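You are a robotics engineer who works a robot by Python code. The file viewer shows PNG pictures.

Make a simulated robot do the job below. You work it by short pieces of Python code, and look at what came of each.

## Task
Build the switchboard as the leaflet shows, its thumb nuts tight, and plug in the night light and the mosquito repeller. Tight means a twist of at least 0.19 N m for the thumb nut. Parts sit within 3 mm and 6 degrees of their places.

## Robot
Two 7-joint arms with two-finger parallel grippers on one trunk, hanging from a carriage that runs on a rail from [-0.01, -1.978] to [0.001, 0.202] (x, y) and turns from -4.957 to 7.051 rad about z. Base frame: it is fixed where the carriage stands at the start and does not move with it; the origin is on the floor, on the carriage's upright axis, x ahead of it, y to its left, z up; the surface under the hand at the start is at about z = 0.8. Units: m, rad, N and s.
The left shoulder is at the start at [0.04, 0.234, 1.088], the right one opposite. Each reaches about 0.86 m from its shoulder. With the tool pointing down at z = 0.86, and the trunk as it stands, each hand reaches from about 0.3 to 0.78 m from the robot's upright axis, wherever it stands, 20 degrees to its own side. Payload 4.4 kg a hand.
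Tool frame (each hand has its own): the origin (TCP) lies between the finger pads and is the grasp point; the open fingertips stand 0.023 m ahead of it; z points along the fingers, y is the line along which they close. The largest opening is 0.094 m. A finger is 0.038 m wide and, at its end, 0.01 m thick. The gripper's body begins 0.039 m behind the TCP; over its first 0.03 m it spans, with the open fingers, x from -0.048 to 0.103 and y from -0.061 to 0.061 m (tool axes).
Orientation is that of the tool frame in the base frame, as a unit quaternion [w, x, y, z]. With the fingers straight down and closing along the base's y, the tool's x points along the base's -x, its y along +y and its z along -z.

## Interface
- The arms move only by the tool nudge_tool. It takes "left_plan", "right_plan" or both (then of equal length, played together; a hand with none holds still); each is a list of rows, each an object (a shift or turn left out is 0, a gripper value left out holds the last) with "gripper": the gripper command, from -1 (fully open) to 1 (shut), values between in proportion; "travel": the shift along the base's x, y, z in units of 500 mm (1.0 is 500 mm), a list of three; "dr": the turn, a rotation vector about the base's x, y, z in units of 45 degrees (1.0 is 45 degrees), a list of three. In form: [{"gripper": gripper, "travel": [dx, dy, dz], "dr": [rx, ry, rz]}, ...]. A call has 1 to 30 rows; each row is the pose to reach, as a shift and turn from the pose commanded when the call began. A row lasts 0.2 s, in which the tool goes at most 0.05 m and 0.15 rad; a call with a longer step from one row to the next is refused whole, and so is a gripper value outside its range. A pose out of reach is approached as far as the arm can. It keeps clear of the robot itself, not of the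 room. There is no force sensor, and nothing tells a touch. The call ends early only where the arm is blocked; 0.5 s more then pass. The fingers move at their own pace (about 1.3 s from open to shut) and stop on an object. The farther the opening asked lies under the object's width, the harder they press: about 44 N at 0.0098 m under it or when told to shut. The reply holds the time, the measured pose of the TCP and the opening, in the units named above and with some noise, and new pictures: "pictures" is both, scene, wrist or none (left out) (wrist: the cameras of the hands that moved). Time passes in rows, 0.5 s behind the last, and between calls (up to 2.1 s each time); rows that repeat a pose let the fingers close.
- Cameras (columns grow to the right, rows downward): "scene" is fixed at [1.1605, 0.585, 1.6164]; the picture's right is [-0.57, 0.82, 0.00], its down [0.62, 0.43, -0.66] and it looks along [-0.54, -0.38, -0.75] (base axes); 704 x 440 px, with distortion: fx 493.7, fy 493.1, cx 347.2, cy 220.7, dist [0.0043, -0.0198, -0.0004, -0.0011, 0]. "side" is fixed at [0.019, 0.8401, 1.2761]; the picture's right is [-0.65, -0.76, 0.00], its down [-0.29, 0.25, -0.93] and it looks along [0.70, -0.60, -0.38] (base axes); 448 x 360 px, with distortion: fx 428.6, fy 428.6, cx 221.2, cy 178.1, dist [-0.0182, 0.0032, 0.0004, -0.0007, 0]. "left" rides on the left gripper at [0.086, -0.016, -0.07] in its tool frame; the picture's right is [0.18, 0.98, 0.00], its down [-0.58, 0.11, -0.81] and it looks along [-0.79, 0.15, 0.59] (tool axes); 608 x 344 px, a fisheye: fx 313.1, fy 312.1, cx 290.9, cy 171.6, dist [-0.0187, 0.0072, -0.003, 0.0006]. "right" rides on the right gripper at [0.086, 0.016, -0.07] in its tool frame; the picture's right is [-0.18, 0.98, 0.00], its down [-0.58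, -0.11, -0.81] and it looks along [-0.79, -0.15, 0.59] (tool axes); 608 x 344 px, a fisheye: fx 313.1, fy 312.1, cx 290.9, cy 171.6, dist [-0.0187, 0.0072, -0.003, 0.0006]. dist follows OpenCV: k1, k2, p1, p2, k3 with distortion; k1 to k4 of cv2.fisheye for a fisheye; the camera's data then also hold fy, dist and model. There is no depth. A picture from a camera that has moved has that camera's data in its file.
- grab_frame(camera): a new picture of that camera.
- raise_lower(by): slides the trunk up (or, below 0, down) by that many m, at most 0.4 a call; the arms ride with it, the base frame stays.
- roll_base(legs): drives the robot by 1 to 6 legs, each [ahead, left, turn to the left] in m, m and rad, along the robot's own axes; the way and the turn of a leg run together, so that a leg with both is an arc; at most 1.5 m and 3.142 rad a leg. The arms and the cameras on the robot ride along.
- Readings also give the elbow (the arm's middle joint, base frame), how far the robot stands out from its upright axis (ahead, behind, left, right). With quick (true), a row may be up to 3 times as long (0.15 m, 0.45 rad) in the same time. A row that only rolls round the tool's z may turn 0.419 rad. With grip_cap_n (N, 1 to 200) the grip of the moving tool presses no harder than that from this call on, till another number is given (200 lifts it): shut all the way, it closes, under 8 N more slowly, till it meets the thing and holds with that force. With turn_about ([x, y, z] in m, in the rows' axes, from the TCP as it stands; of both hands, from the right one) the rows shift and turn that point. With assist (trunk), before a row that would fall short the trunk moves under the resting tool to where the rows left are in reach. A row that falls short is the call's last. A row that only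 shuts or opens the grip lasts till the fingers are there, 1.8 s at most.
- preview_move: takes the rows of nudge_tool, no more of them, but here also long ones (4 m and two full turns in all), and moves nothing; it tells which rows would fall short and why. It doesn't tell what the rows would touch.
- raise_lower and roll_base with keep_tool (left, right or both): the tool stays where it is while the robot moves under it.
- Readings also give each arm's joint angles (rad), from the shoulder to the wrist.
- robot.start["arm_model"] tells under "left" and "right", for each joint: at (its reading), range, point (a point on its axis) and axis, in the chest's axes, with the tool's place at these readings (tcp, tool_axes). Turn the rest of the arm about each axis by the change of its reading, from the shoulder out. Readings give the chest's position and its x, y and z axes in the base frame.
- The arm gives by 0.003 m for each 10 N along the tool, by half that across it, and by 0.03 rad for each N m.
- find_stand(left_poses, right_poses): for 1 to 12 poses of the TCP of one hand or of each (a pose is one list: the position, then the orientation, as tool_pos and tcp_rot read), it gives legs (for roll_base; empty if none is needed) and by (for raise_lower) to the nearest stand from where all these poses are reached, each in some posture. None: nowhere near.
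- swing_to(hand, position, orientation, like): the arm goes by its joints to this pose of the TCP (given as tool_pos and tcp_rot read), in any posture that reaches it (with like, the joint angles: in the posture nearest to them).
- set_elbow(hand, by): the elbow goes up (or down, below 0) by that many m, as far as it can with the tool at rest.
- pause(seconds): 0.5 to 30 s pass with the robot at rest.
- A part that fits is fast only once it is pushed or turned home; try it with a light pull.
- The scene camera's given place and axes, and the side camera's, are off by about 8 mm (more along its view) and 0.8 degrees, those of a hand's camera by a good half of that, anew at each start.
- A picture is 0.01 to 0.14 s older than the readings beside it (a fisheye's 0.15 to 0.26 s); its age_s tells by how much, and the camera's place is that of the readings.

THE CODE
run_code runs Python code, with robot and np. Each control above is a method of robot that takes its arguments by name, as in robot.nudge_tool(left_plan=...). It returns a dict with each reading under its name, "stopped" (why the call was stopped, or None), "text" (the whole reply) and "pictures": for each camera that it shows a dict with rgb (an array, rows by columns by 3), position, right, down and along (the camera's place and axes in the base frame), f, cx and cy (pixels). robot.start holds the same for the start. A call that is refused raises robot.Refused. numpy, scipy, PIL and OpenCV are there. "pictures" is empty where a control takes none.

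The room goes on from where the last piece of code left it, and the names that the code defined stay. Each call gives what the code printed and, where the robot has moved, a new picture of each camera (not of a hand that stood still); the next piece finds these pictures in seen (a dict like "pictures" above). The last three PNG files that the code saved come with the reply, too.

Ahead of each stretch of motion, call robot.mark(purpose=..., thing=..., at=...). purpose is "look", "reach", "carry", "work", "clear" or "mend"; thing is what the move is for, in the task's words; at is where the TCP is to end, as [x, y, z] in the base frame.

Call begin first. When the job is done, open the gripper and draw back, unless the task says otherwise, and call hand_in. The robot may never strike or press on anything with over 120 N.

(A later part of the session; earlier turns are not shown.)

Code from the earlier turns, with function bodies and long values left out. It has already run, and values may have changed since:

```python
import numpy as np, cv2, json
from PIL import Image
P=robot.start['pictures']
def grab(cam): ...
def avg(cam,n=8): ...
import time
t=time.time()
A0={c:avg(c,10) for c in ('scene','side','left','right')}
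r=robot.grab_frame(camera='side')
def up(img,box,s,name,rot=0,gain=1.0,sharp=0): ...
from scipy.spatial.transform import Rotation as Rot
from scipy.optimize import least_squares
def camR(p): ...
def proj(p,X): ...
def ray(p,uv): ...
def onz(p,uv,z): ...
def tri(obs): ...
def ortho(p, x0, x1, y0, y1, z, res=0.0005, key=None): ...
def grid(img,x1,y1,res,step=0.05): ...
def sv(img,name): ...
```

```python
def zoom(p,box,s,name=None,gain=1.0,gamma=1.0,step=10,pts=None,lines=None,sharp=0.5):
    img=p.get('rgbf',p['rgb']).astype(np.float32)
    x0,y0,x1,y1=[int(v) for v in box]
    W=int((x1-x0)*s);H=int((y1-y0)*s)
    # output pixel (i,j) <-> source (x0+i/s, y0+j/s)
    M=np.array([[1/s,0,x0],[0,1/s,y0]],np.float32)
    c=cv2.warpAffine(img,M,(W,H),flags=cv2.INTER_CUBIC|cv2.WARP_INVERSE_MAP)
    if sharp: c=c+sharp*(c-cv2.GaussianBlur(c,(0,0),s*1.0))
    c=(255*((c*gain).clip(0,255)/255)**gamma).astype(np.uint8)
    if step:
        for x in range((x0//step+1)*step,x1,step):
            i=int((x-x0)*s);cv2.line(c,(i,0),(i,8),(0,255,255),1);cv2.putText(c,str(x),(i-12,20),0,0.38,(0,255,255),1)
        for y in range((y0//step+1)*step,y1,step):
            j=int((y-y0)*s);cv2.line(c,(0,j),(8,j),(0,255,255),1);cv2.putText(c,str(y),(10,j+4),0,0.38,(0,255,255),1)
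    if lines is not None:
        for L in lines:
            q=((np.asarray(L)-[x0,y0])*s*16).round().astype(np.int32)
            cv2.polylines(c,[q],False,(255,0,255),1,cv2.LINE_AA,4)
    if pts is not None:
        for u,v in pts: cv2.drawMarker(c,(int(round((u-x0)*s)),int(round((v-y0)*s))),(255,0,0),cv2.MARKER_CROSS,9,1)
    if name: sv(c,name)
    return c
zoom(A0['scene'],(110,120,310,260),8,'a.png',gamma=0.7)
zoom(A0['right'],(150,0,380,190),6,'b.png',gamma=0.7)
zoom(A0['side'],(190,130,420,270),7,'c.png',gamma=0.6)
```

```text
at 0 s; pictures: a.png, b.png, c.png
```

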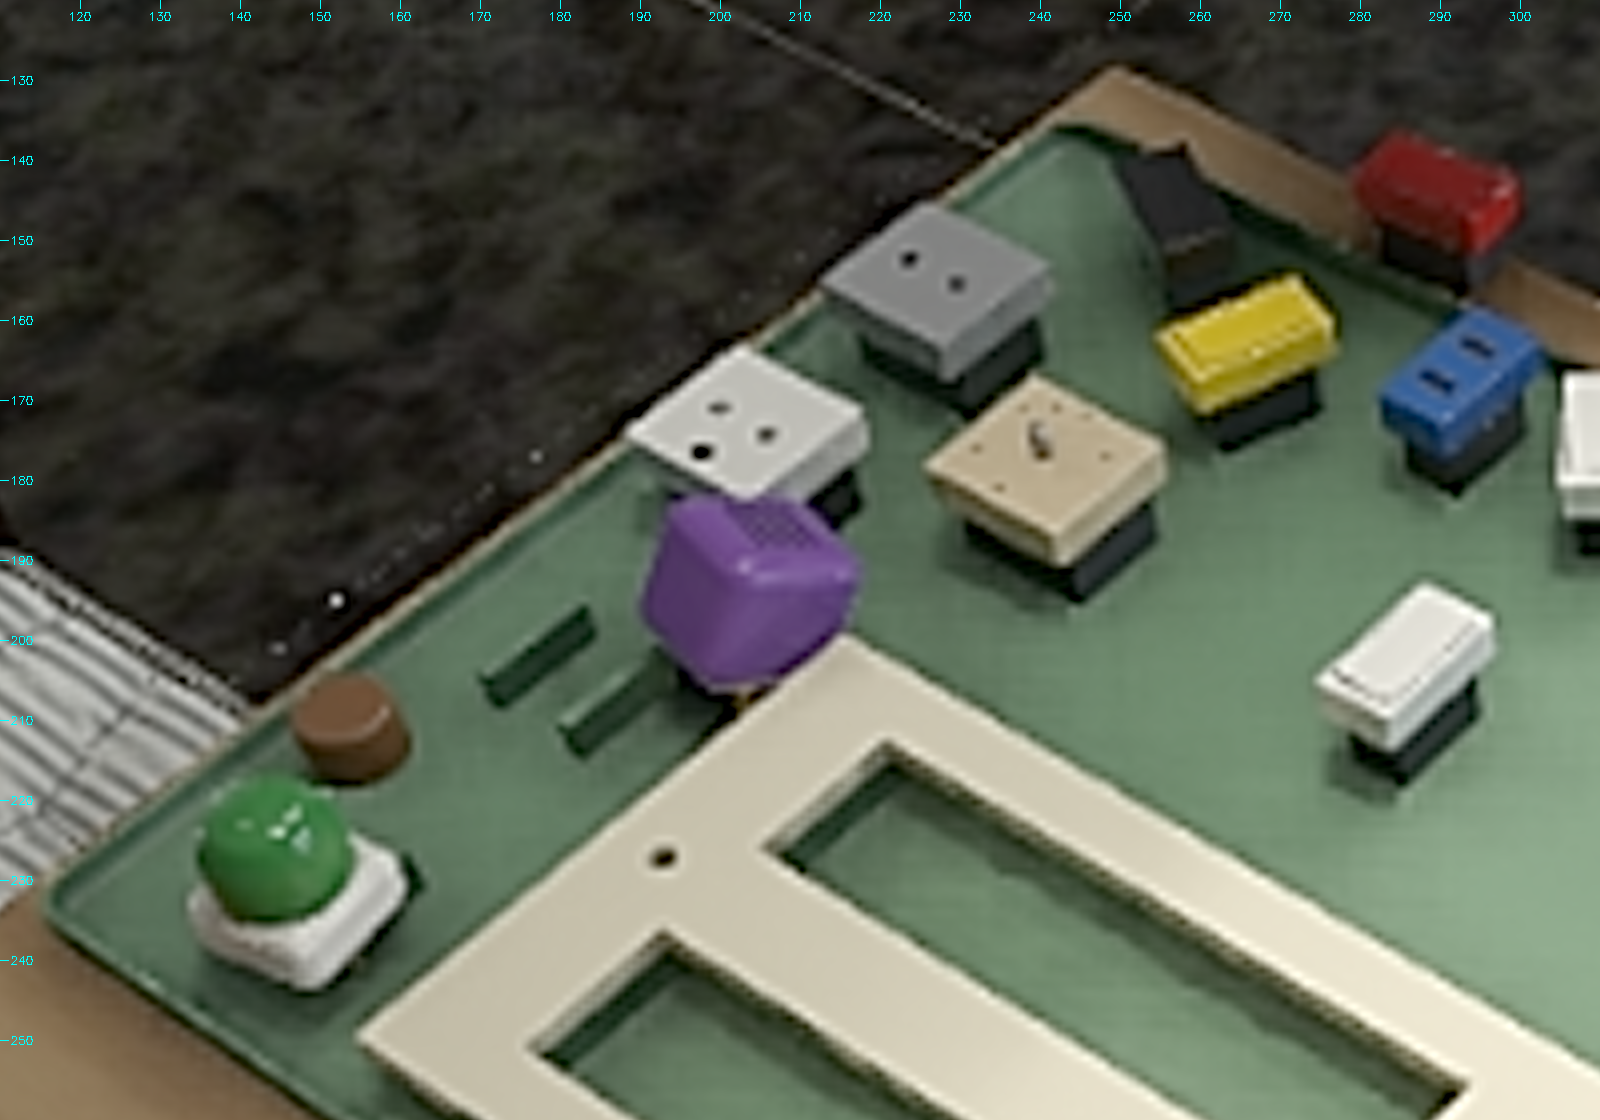

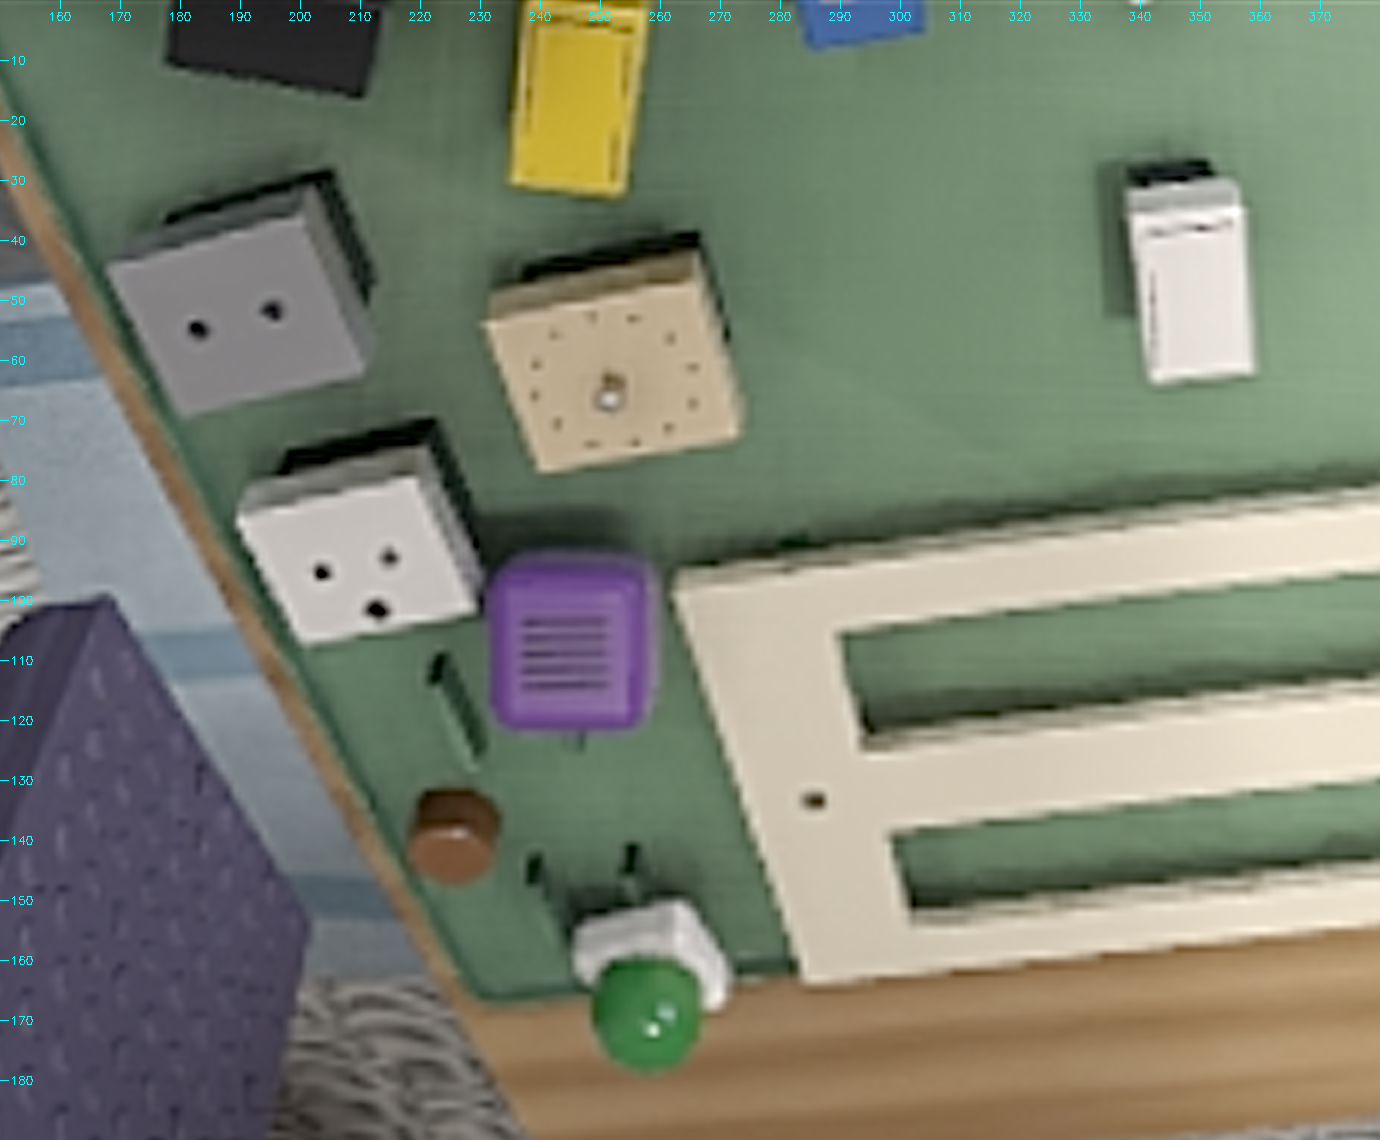

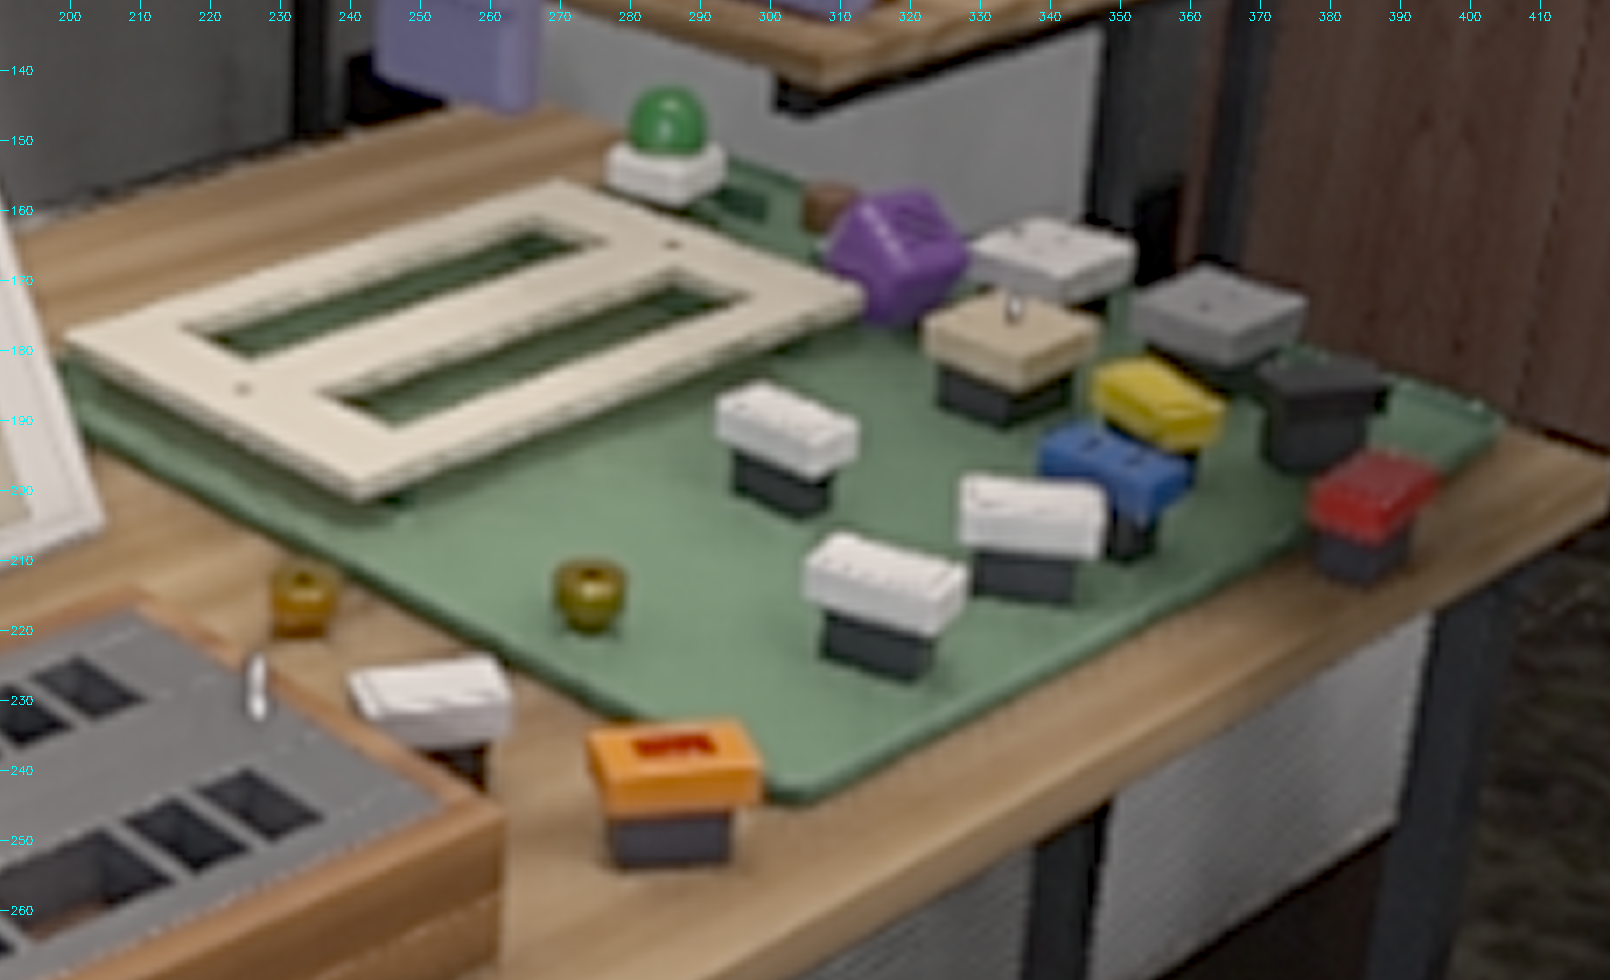

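```python
zoom(A0['scene'],(370,190,570,365),8,'a.png',gamma=0.8)
zoom(A0['left'],(220,0,460,145),7,'b.png',gamma=0.7)
zoom(A0['side'],(80,205,275,335),8,'c.png',gamma=0.6)
```

```text
at 0 s; pictures: a.png, b.png, c.png
```

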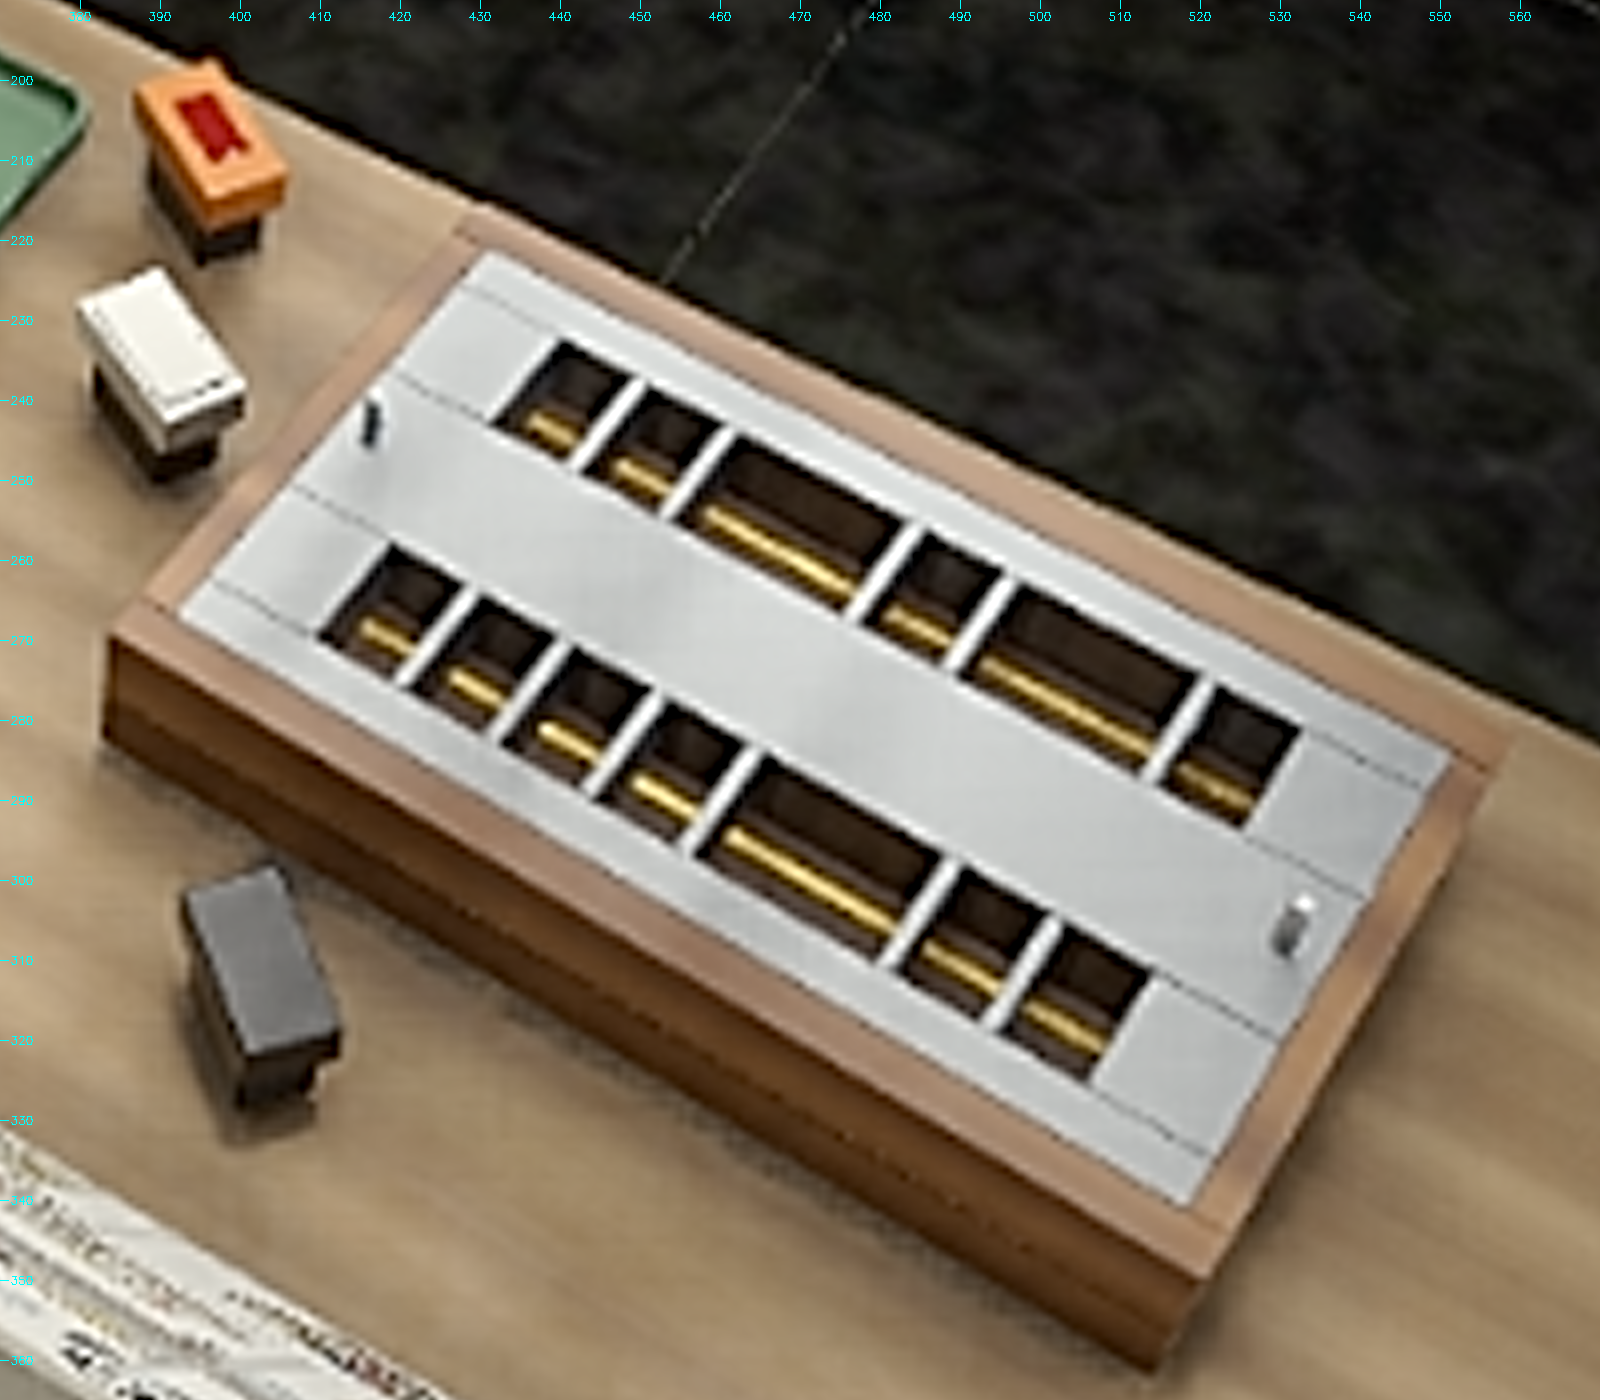

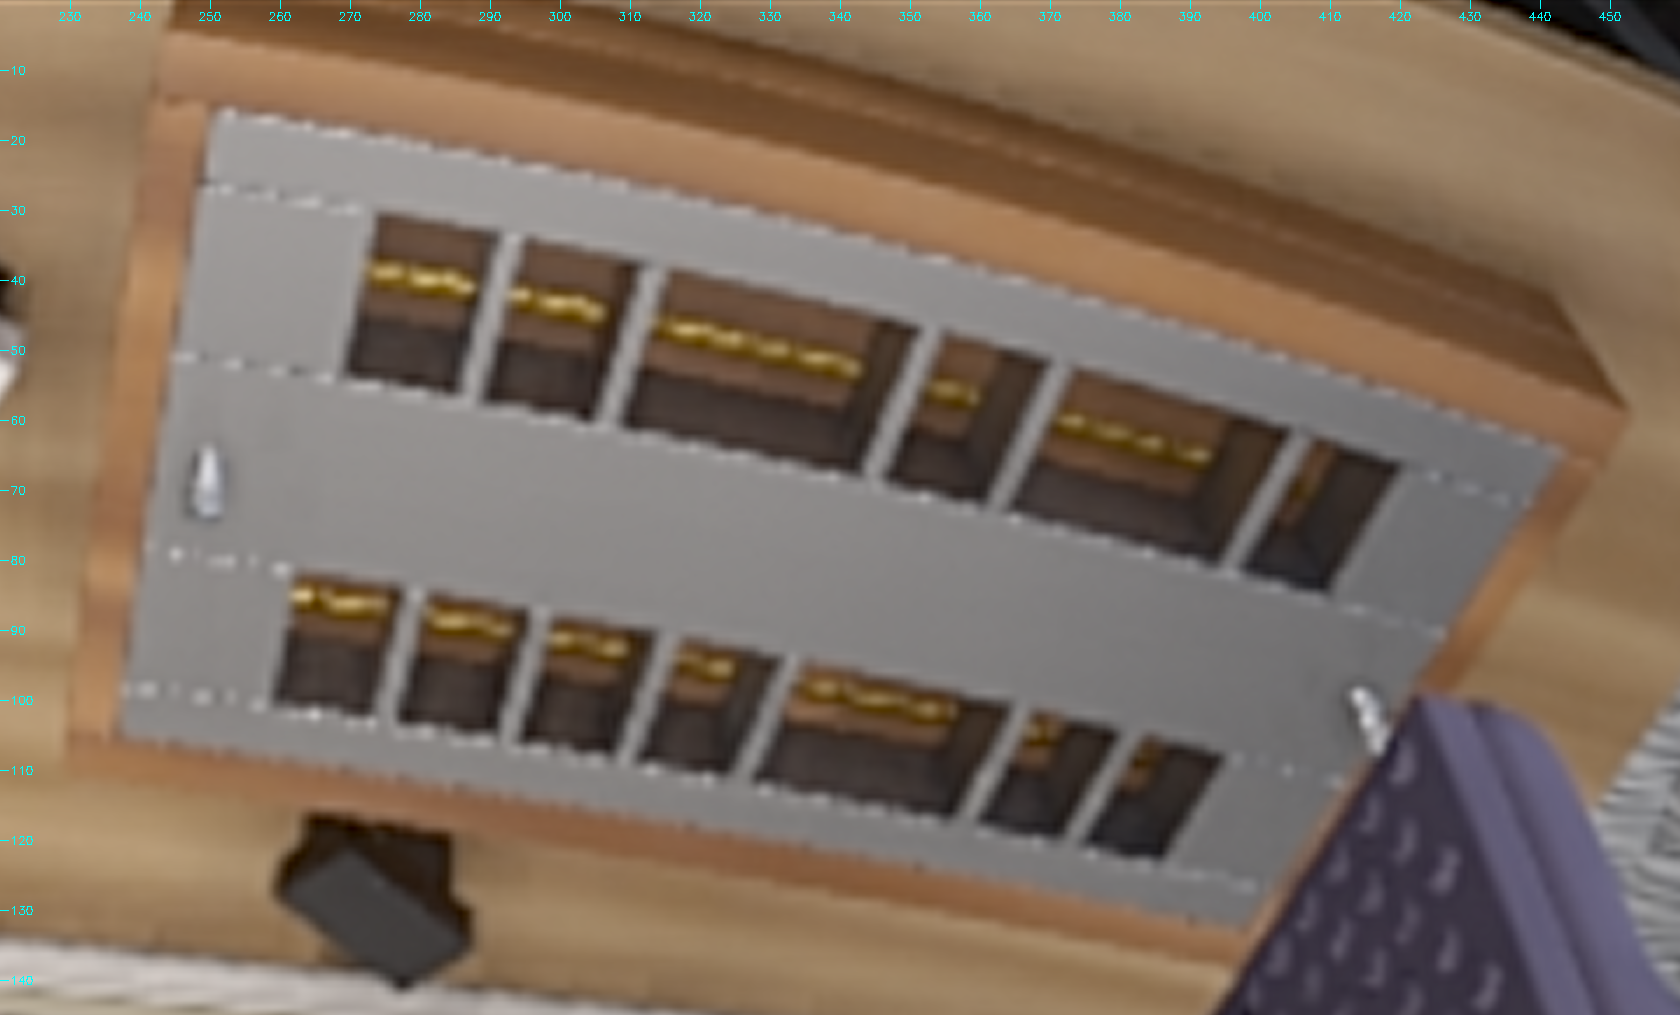

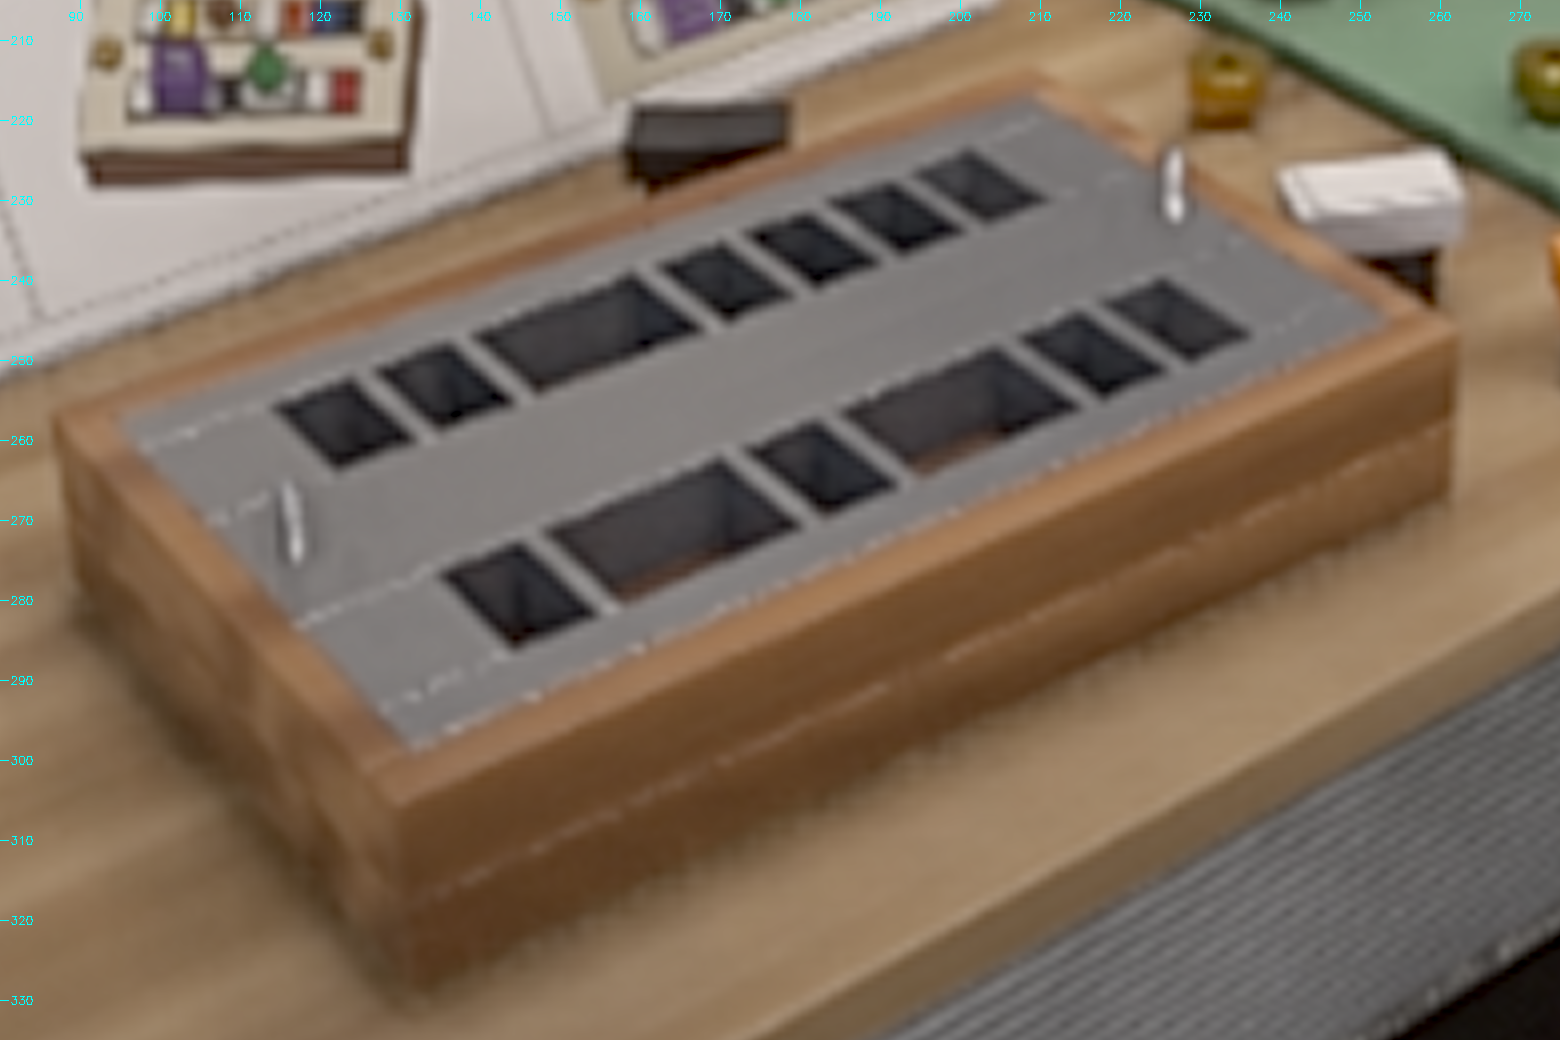

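```python
zoom(A0['scene'],(230,150,420,330),8,'a.png',gamma=0.8)
zoom(A0['left'],(0,0,230,175),7,'b.png',gamma=0.7)
zoom(A0['right'],(400,0,608,110),8,'c.png',gamma=0.7)
```

```text
at 0 s; pictures: a.png, b.png, c.png
```

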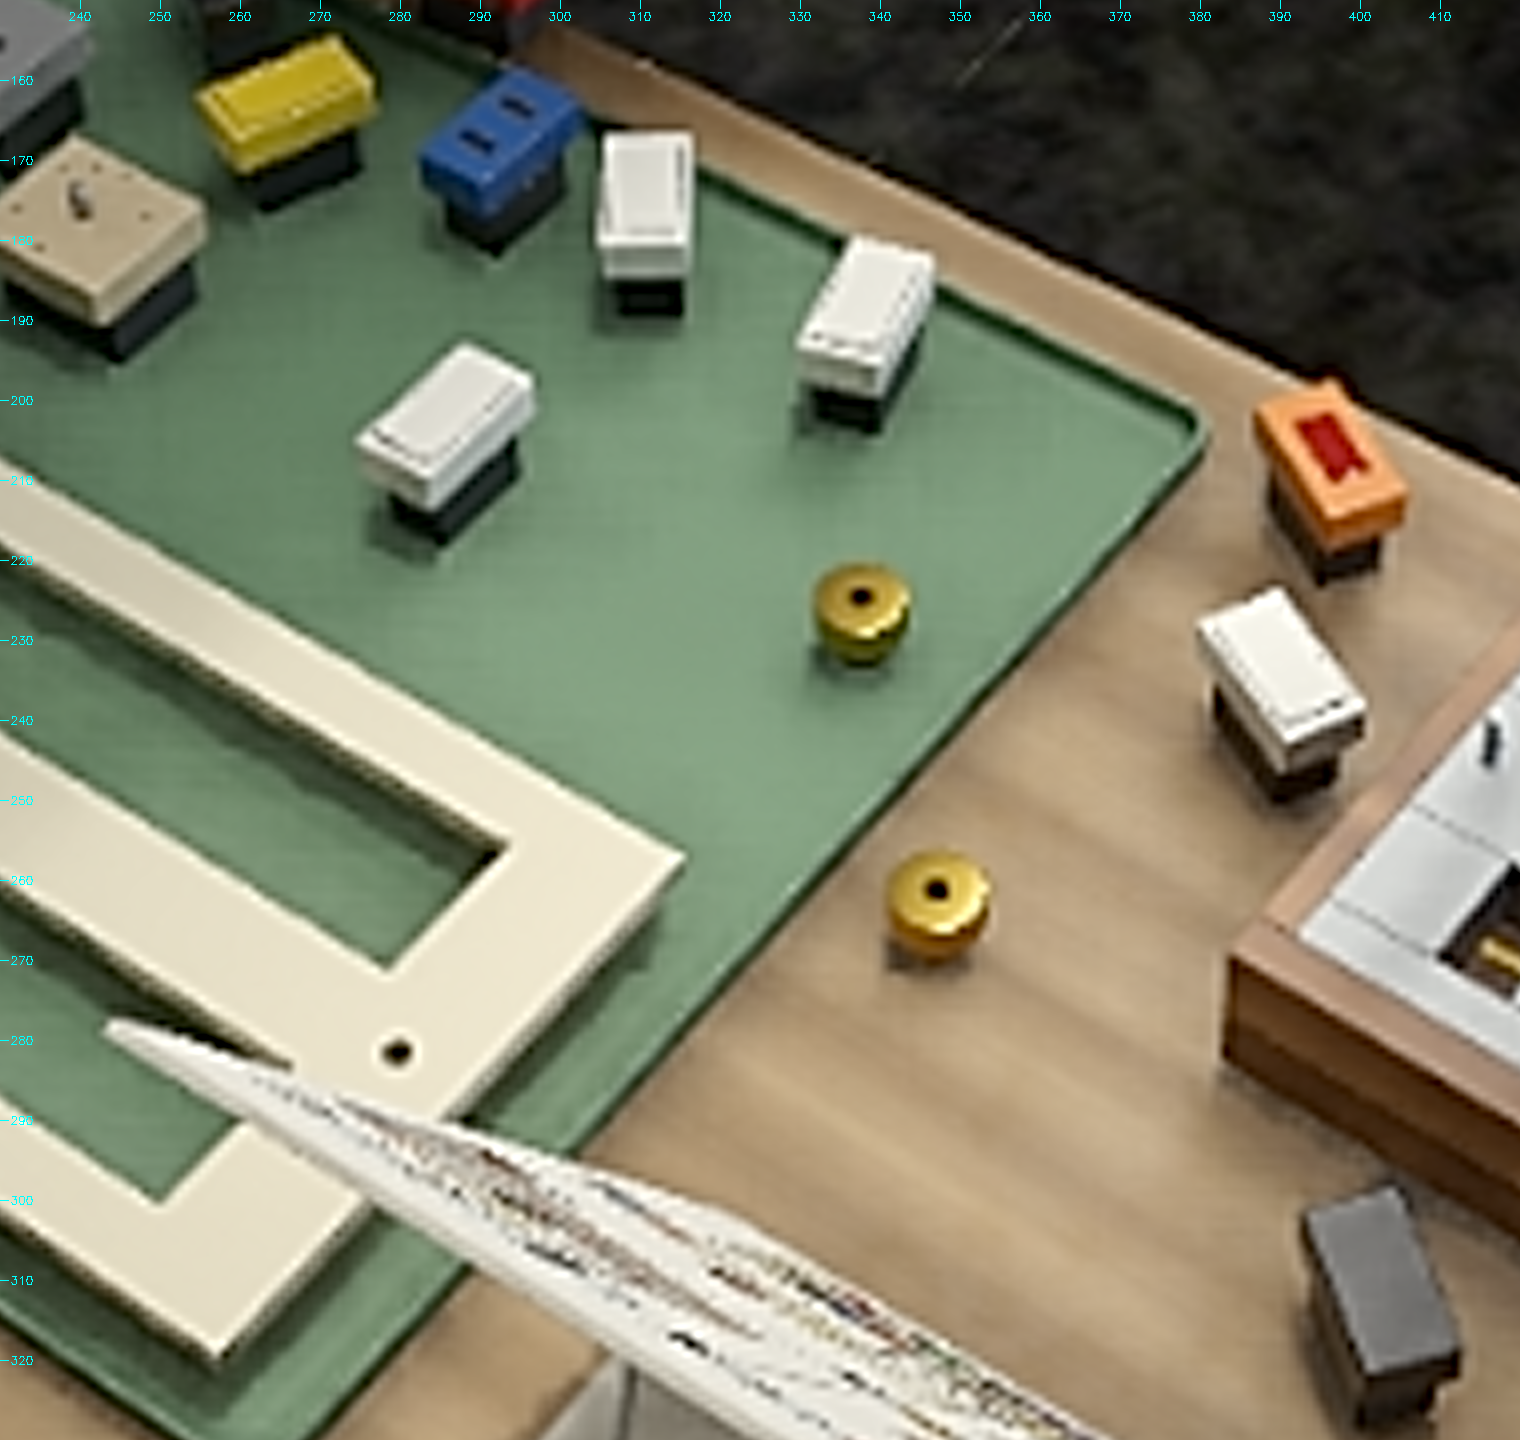

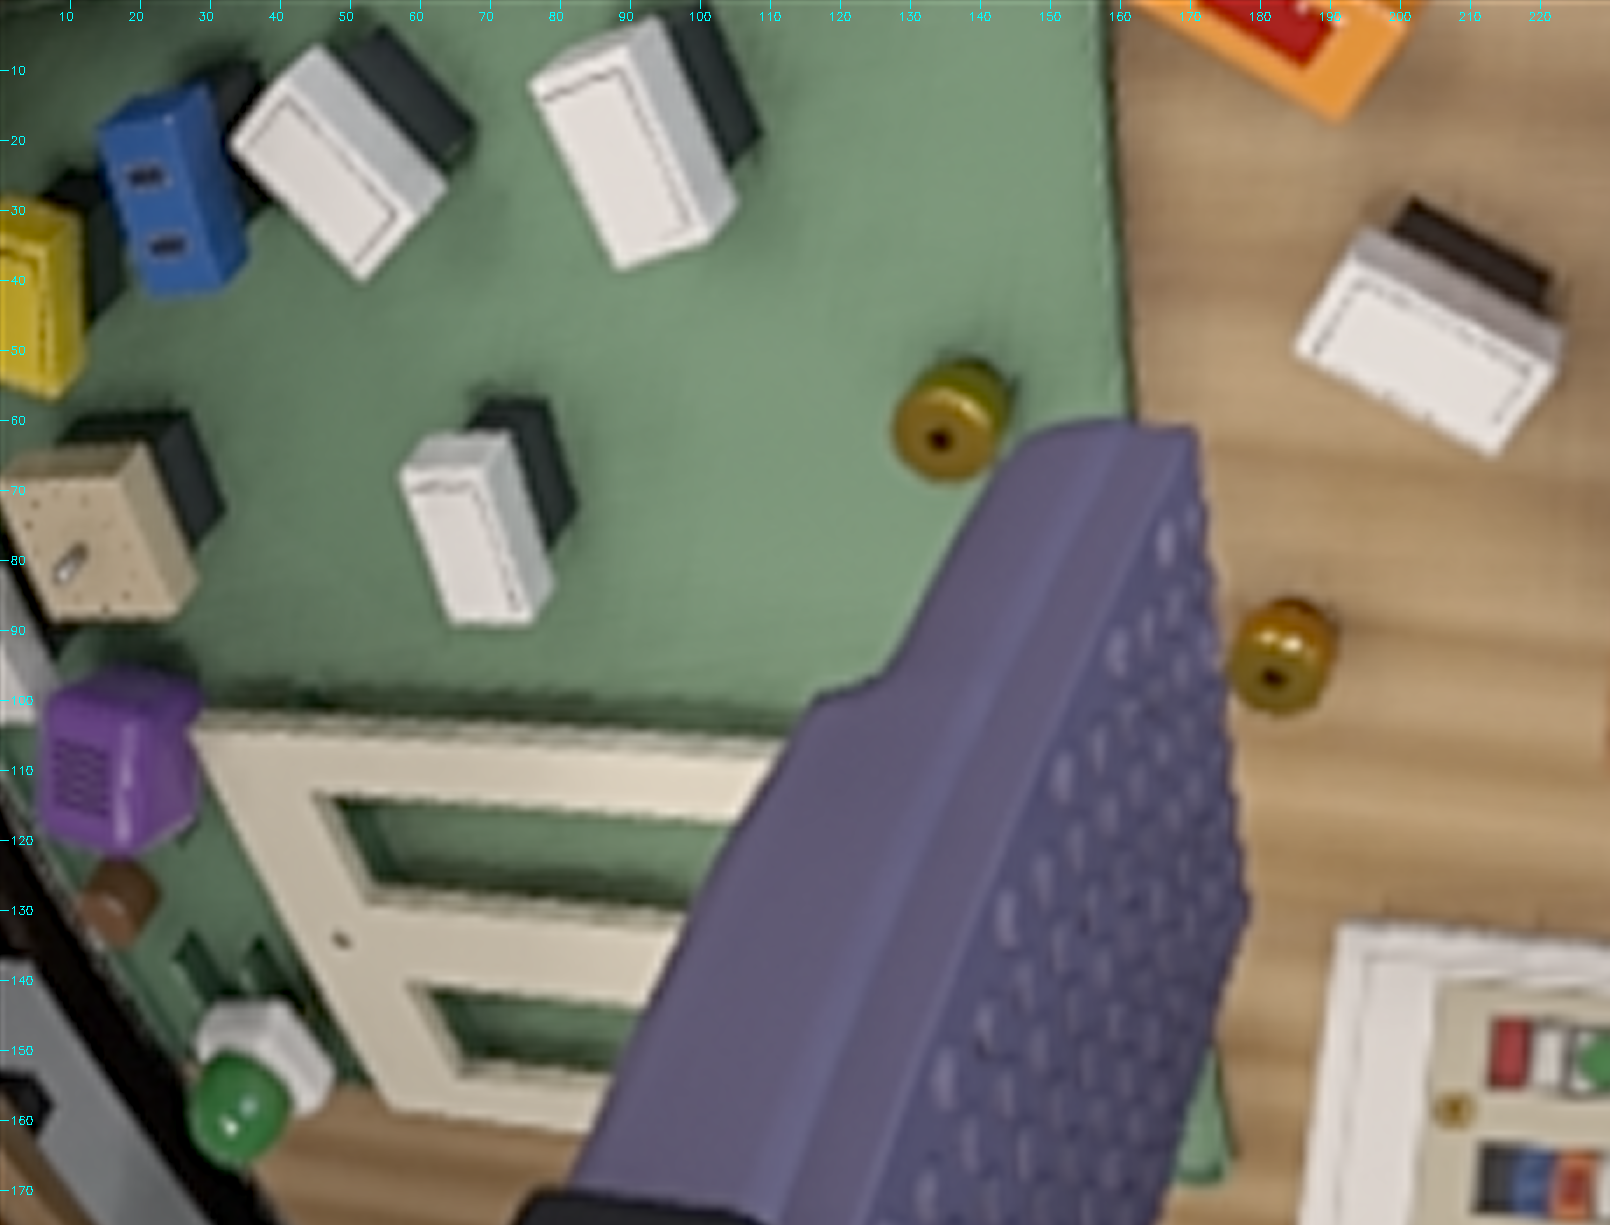

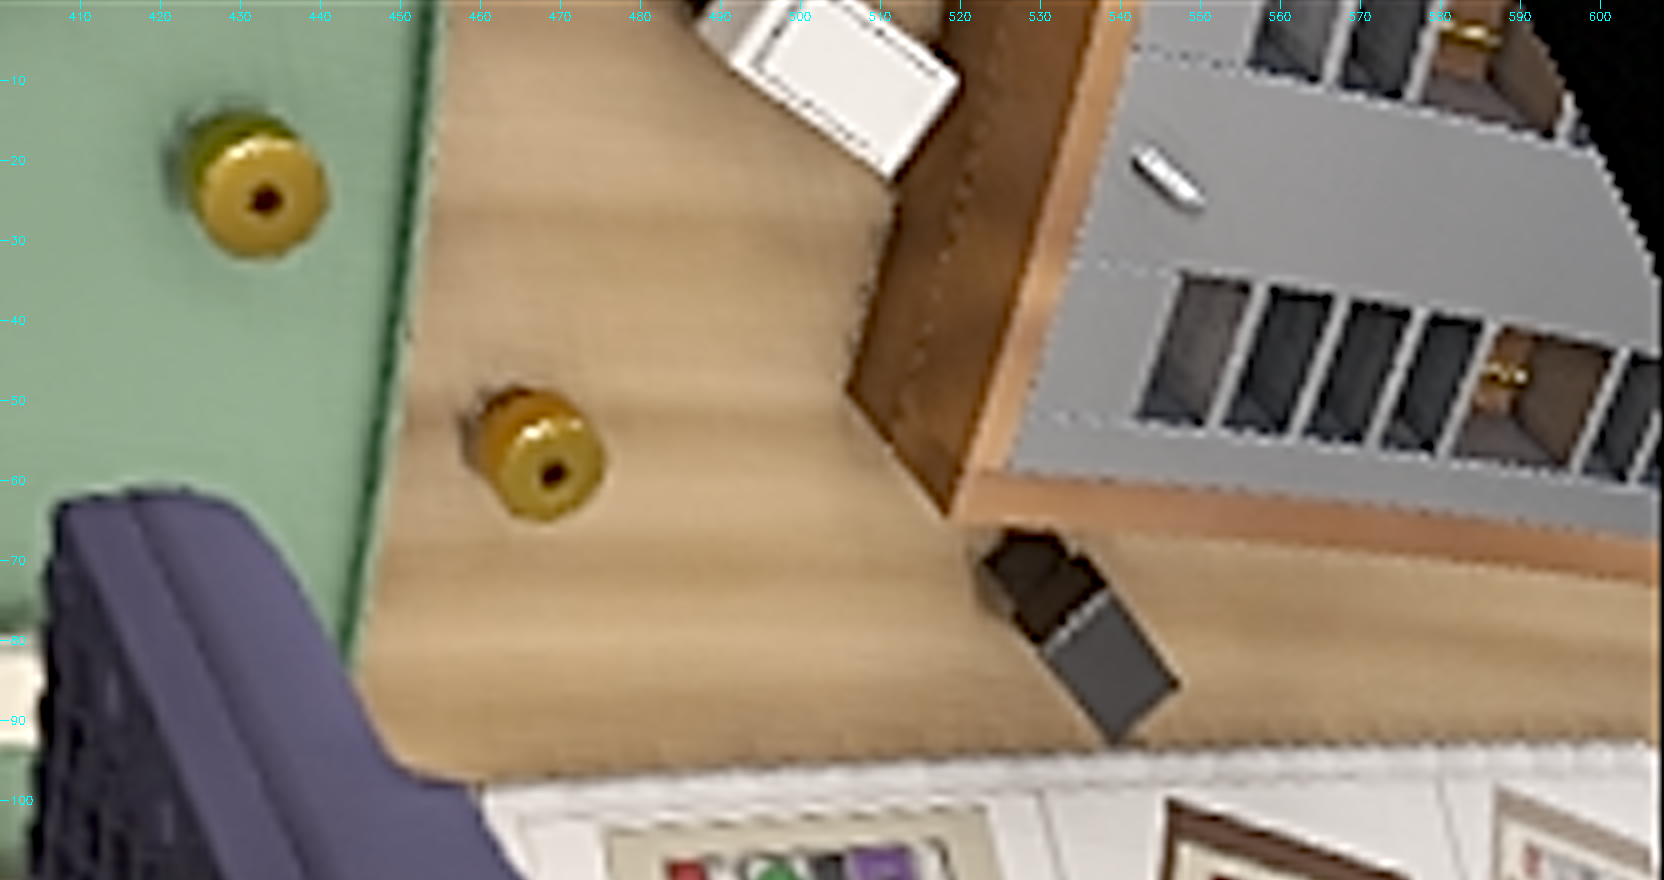

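```python
for i in range(4):
    r=robot.grab_frame(camera='left'); p=r['pictures']['left']; print(r.keys() if i==0 else '',p['position'],p['along'],p['right'])
OBS={}
def add(view,o,s,d):
    for k,(u,v) in d.items(): OBS.setdefault(k,{})[view]=np.array([o[0]+u/s,o[1]+v/s])
add('scene',(110,120),8,dict(g1=(909,259),g2=(957,284),w1=(720,407),w2=(767,434),we=(702,452),cR=(663,857),nwn=(887,738),nwf=(761,848),fwn=(664,929),fwf=(526,1049),cFR=(355,1037),b1=(1478,347),b2=(1438,381),d1=(1035,374),d2=(922,466),d3=(1058,538),ball=(275,848)))
add('right',(150,0),6,dict(g1=(198,329),g2=(273,311),w1=(322,573),w2=(390,557),we=(377,610),cR=(814,800),nwn=(836,633),nwf=(863,752),fwn=(890,833),fwf=(912,924),cFR=(803,984),d1=(484,324),d2=(538,474),d3=(741,435),ball=(647,1013)))
add('side',(190,130),7,dict(cR=(672,244),cL=(243,388),cFL=(62,336),cNL=(360,490),cFR=(560,178),n1=(590,575),n2=(305,572),ball=(668,124)))
add('scene',(230,150),8,dict(n1=(861,596),n2=(937,889),cL=(398,1052),cNL=(686,856),cFL=(217,1358)))
add('left',(0,0),7,dict(n1=(940,439),n2=(1274,677),cR=(341,940),nwn=(313,792),fwn=(408,983),cFR=(390,1108),b1=(146,176),b2=(167,246),ball=(238,1108)))
add('right',(400,0),8,dict(n1=(265,200),n2=(553,473),F1=(1182,271),F2=(1136,418),P2=(1006,470)))
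add('scene',(370,190),8,dict(N1=(561,339),N2=(494,426),N3=(1303,728),N4=(1242,829),F1=(391,541),F2=(317,636),F3=(1154,971),F4=(1087,1081),P1=(488,249),P2=(178,612),P3=(1452,753),P4=(1188,1208)))
add('left',(220,0),7,dict(N1=(376,212),N2=(345,377),N3=(1402,463),N4=(1330,594),F1=(294,573),F2=(272,704),F3=(1226,757),F4=(1165,860),P1=(216,107),P2=(119,737),P3=(1563,449),P4=(1249,930)))
add('side',(80,205),8,dict(N1=(1253,335),N2=(1166,277),N3=(516,652),N4=(440,573),F1=(1048,199),F2=(970,148),F3=(338,470),F4=(272,405),P1=(1385,319),P2=(1030,97),P3=(410,752),P4=(115,418)))
def corr(p,c):
    # c: shift (3) and turn (3) in the camera's own axes
    R=camR(p);q=dict(p)
    q['position']=p['position']+R.T@c[:3]
    R2=(R.T@Rot.from_rotvec(c[3:6]).as_matrix()).T
    q['right'],q['down'],q['along']=R2
    return q
cams=['scene','side','left','right'];names=list(OBS)
X0=np.array([tri([(A0[c],uv) for c,uv in OBS[n].items()])[0] for n in names])
sig={'scene':[.005,.005,.008]+[.008]*3,'side':[.005,.005,.008]+[.008]*3,'left':[.003]*3+[.005]*3,'right':[.003]*3+[.005]*3}
boxn=[i for i,n in enumerate(names) if n[0] in 'NFP'];covn=[i for i,n in enumerate(names) if n in('cR','cL','nwn','nwf','fwn','fwf','cFR','cFL','cNL')]
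def res(x):
    C={c:corr(A0[c],x[6*i:6*i+6]) for i,c in enumerate(cams)};X=x[24:].reshape(-1,3);r=[]
    for i,n in enumerate(names):
        for c,uv in OBS[n].items(): r+=list((proj(C[c],X[i])[0]-uv)/0.35)
    for i,c in enumerate(cams): r+=list(x[6*i:6*i+6]/sig[c])
    r+=list((X[boxn,2]-X[boxn,2].mean())/0.0002)+list((X[covn,2]-X[covn,2].mean())/0.0002)
    return np.array(r)
s=least_squares(res,np.r_[np.zeros(24),X0.ravel()],loss='soft_l1',x_scale=0.001)
CC={c:s.x[6*i:6*i+6] for i,c in enumerate(cams)}
np.set_printoptions(precision=4,suppress=True,linewidth=160)
print(CC,np.std(s.fun))
B0={c:corr(A0[c],CC[c]) for c in cams}
PT=dict(zip(names,s.x[24:].reshape(-1,3)))
for n in names: print(n,PT[n],[ (c,np.round(proj(B0[c],PT[n])[0]-uv,1)) for c,uv in OBS[n].items()])
```

```text
dict_keys(['stopped', 'text', 'taken', 'pictures']) [0.3503 0.3566 1.1807] [ 0.7921  0.149  -0.592 ] [-1.850e-01  9.827e-01 -1.000e-04]
 [0.3503 0.3566 1.1807] [ 0.7921  0.149  -0.592 ] [-1.850e-01  9.827e-01 -1.000e-04]
 [0.3503 0.3566 1.1807] [ 0.7921  0.149  -0.592 ] [-1.850e-01  9.827e-01 -1.000e-04]
 [0.3503 0.3566 1.1807] [ 0.7921  0.149  -0.592 ] [-1.850e-01  9.827e-01 -1.000e-04]
{'scene': array([ 0.0009,  0.0025,  0.0056, -0.0047, -0.0063, -0.0037]), 'side': array([-0.0004, -0.0057, -0.0052, -0.0135, -0.0039, -0.0065]), 'left': array([-0.0001, -0.0006,  0.0024, -0.0063,  0.0001,  0.0004]), 'right': array([-0.0009,  0.0003, -0.0018, -0.002 , -0.0057,  0.0009])} 0.5443877030929822
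g1 [ 0.5969 -0.17    0.8355] [('scene', array([0.1, 0. ])), ('right', array([-0.,  0.]))]
g2 [ 0.5971 -0.1505  0.8359] [('scene', array([-0., -0.])), ('right', array([ 0., -0.]))]
w1 [ 0.6746 -0.1685  0.8361] [('scene', array([0., 0.])), ('right', array([-0.,  0.]))]
w2 [ 0.6744 -0.1497  0.8355] [('scene', array([0.1, 0.1])), ('right', array([-0.1,  0.1]))]
we [ 0.6903 -0.1592  0.8357] [('scene', array([0.1, 0. ])), ('right', array([-0.,  0.]))]
cR [ 0.7966 -0.0664  0.8232] [('scene', array([0. , 0.2])), ('right', array([-0.1,  0. ])), ('side', array([-0.,  0.])), ('left', array([-0.1, -0. ]))]
nwn [ 0.7336 -0.0476  0.8233] [('scene', array([0. , 0.6])), ('right', array([-0.1, -0.2])), ('left', array([-0.1,  0. ]))]
nwf [ 0.7795 -0.0485  0.8232] [('scene', array([-0.2, -0.1])), ('right', array([ 0.1, -0.1]))]
fwn [ 0.8143 -0.0473  0.8233] [('scene', array([0.1, 0.6])), ('right', array([-0.1, -0.2])), ('left', array([-0.1,  0. ]))]
fwf [ 0.86   -0.048   0.8232] [('scene', array([ 0.2, -0.2])), ('right', array([-0. ,  0.7]))]
cFR [ 0.8821 -0.0871  0.8232] [('scene', array([-0.1, -0.4])), ('right', array([0.2, 0. ])), ('side', array([-0. ,  0.3])), ('left', array([-0. ,  0.1]))]
b1 [ 0.5311 -0.0071  0.8369] [('scene', array([-0.1, -0.1])), ('left', array([ 0.1, -0. ]))]
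b2 [ 0.5491 -0.0071  0.8371] [('scene', array([-0.1, -0.1])), ('left', array([ 0.1, -0. ]))]
d1 [ 0.6131 -0.1041  0.8365] [('scene', array([0., 0.])), ('right', array([-0.,  0.]))]
d2 [ 0.6583 -0.1052  0.835 ] [('scene', array([-0., -0.])), ('right', array([ 0., -0.]))]
d3 [ 0.6575 -0.0549  0.8348] [('scene', array([-0.3, -0.1])), ('right', array([ 0.1, -0.1]))]
ball [ 0.8606 -0.1329  0.8446] [('scene', array([-0. , -0.2])), ('right', array([-0. ,  0.1])), ('side', array([0. , 0.2])), ('left', array([ 0.2, -0.1]))]
cL [0.7972 0.171  0.8233] [('side', array([0.2, 0.2])), ('scene', array([-0. ,  0.2]))]
cFL [0.8835 0.1911 0.8232] [('side', array([-0. , -0.3])), ('scene', array([ 0.1, -0. ]))]
cNL [0.7106 0.1915 0.8232] [('side', array([-0., -1.])), ('scene', array([ 0.1, -0.1]))]
n1 [0.6148 0.1757 0.8204] [('side', array([-0.1, -0.1])), ('scene', array([-0. ,  0.1])), ('left', array([-0.,  0.])), ('right', array([-0. , -0.1]))]
n2 [0.6791 0.2457 0.8167] [('side', array([-0.2,  0.7])), ('scene', array([ 0.1, -0.1])), ('left', array([-0.2,  0.3])), ('right', array([-0. , -0.1]))]
F1 [0.6104 0.3667 0.8451] [('right', array([-0.1,  0.3])), ('scene', array([-0. ,  0.1])), ('left', array([ 0.2, -0.1])), ('side', array([ 0.5, -0.1]))]
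F2 [0.6447 0.3663 0.8451] [('right', array([-0.1,  0. ])), ('scene', array([ 0.1, -0. ])), ('left', array([ 0.1, -0. ])), ('side', array([ 0. , -0.1]))]
P2 [0.6582 0.3358 0.8452] [('right', array([ 0.1, -0. ])), ('scene', array([-0. ,  0.2])), ('left', array([-0.1, -0.3])), ('side', array([-0.1, -0.5]))]
N1 [0.53   0.37   0.8451] [('scene', array([-0. , -0.1])), ('left', array([0.1, 0.1])), ('side', array([ 0.1, -0.1]))]
N2 [0.5643 0.3696 0.8451] [('scene', array([-0. , -0.2])), ('left', array([-0. , -0.2])), ('side', array([-0.6, -0.2]))]
N3 [0.5364 0.567  0.8452] [('scene', array([-0.3,  0. ])), ('left', array([ 0.1, -0.1])), ('side', array([-0.1,  0.1]))]
N4 [0.5704 0.5662 0.8452] [('scene', array([-0. , -0.1])), ('left', array([-0.3, -0.2])), ('side', array([-0.6,  0.1]))]
F3 [0.6176 0.564  0.8452] [('scene', array([-0.3,  0.1])), ('left', array([ 0.1, -0.1])), ('side', array([-0.1,  0.1]))]
F4 [0.6507 0.5632 0.8451] [('scene', array([ 0.1, -0.3])), ('left', array([-0.2,  0.2])), ('side', array([-0.1,  0.1]))]
P1 [0.5141 0.341  0.8451] [('scene', array([0.2, 0.1])), ('left', array([-0. ,  0.2])), ('side', array([0.5, 0.1]))]
P3 [0.5229 0.5984 0.8451] [('scene', array([0.1, 0.1])), ('left', array([0.2, 0. ])), ('side', array([ 0.2, -0.3]))]
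P4 [0.6675 0.5931 0.8452] [('scene', array([0.1, 0. ])), ('left', array([-0. ,  0.2])), ('side', array([0.2, 0.3]))]
at 0 s; pictures: none, as the robot has not moved
```

```python
def g2(img): return (255*(img/255.)**0.65).astype(np.uint8)
sv(grid(g2(ortho(B0['scene'],0.44,0.92,-0.22,0.46,0.835,0.0004)),0.92,0.46,0.0004),'a.png')
sv(grid(g2(ortho(B0['side'],0.44,0.92,-0.22,0.46,0.835,0.0004)),0.92,0.46,0.0004),'b.png')
print(robot.preview_move(left_plan=[{'travel':[0.4,0.36,-0.48],'dr':[0,0,2]}]))
```

```text
{'stopped': None, 'text': 'left hand would fall short: row 1 (row 1: joint 1, 2 at its end (1 is at the shoulder); short by 0.027 m and 0.105 rad; another posture of the arm reaches the last pose; with assist the robot looks for a place from which the rows are in reach)', 'left hand would fall short': 'row 1 (row 1: joint 1, 2 at its end (1 is at the shoulder); short by 0.027 m and 0.105 rad; another posture of the arm reaches the last pose; with assist the robot looks for a place from which the rows are in reach)', 'pictures': {}}
at 0 s; pictures: scene, side, a.png, b.png
```

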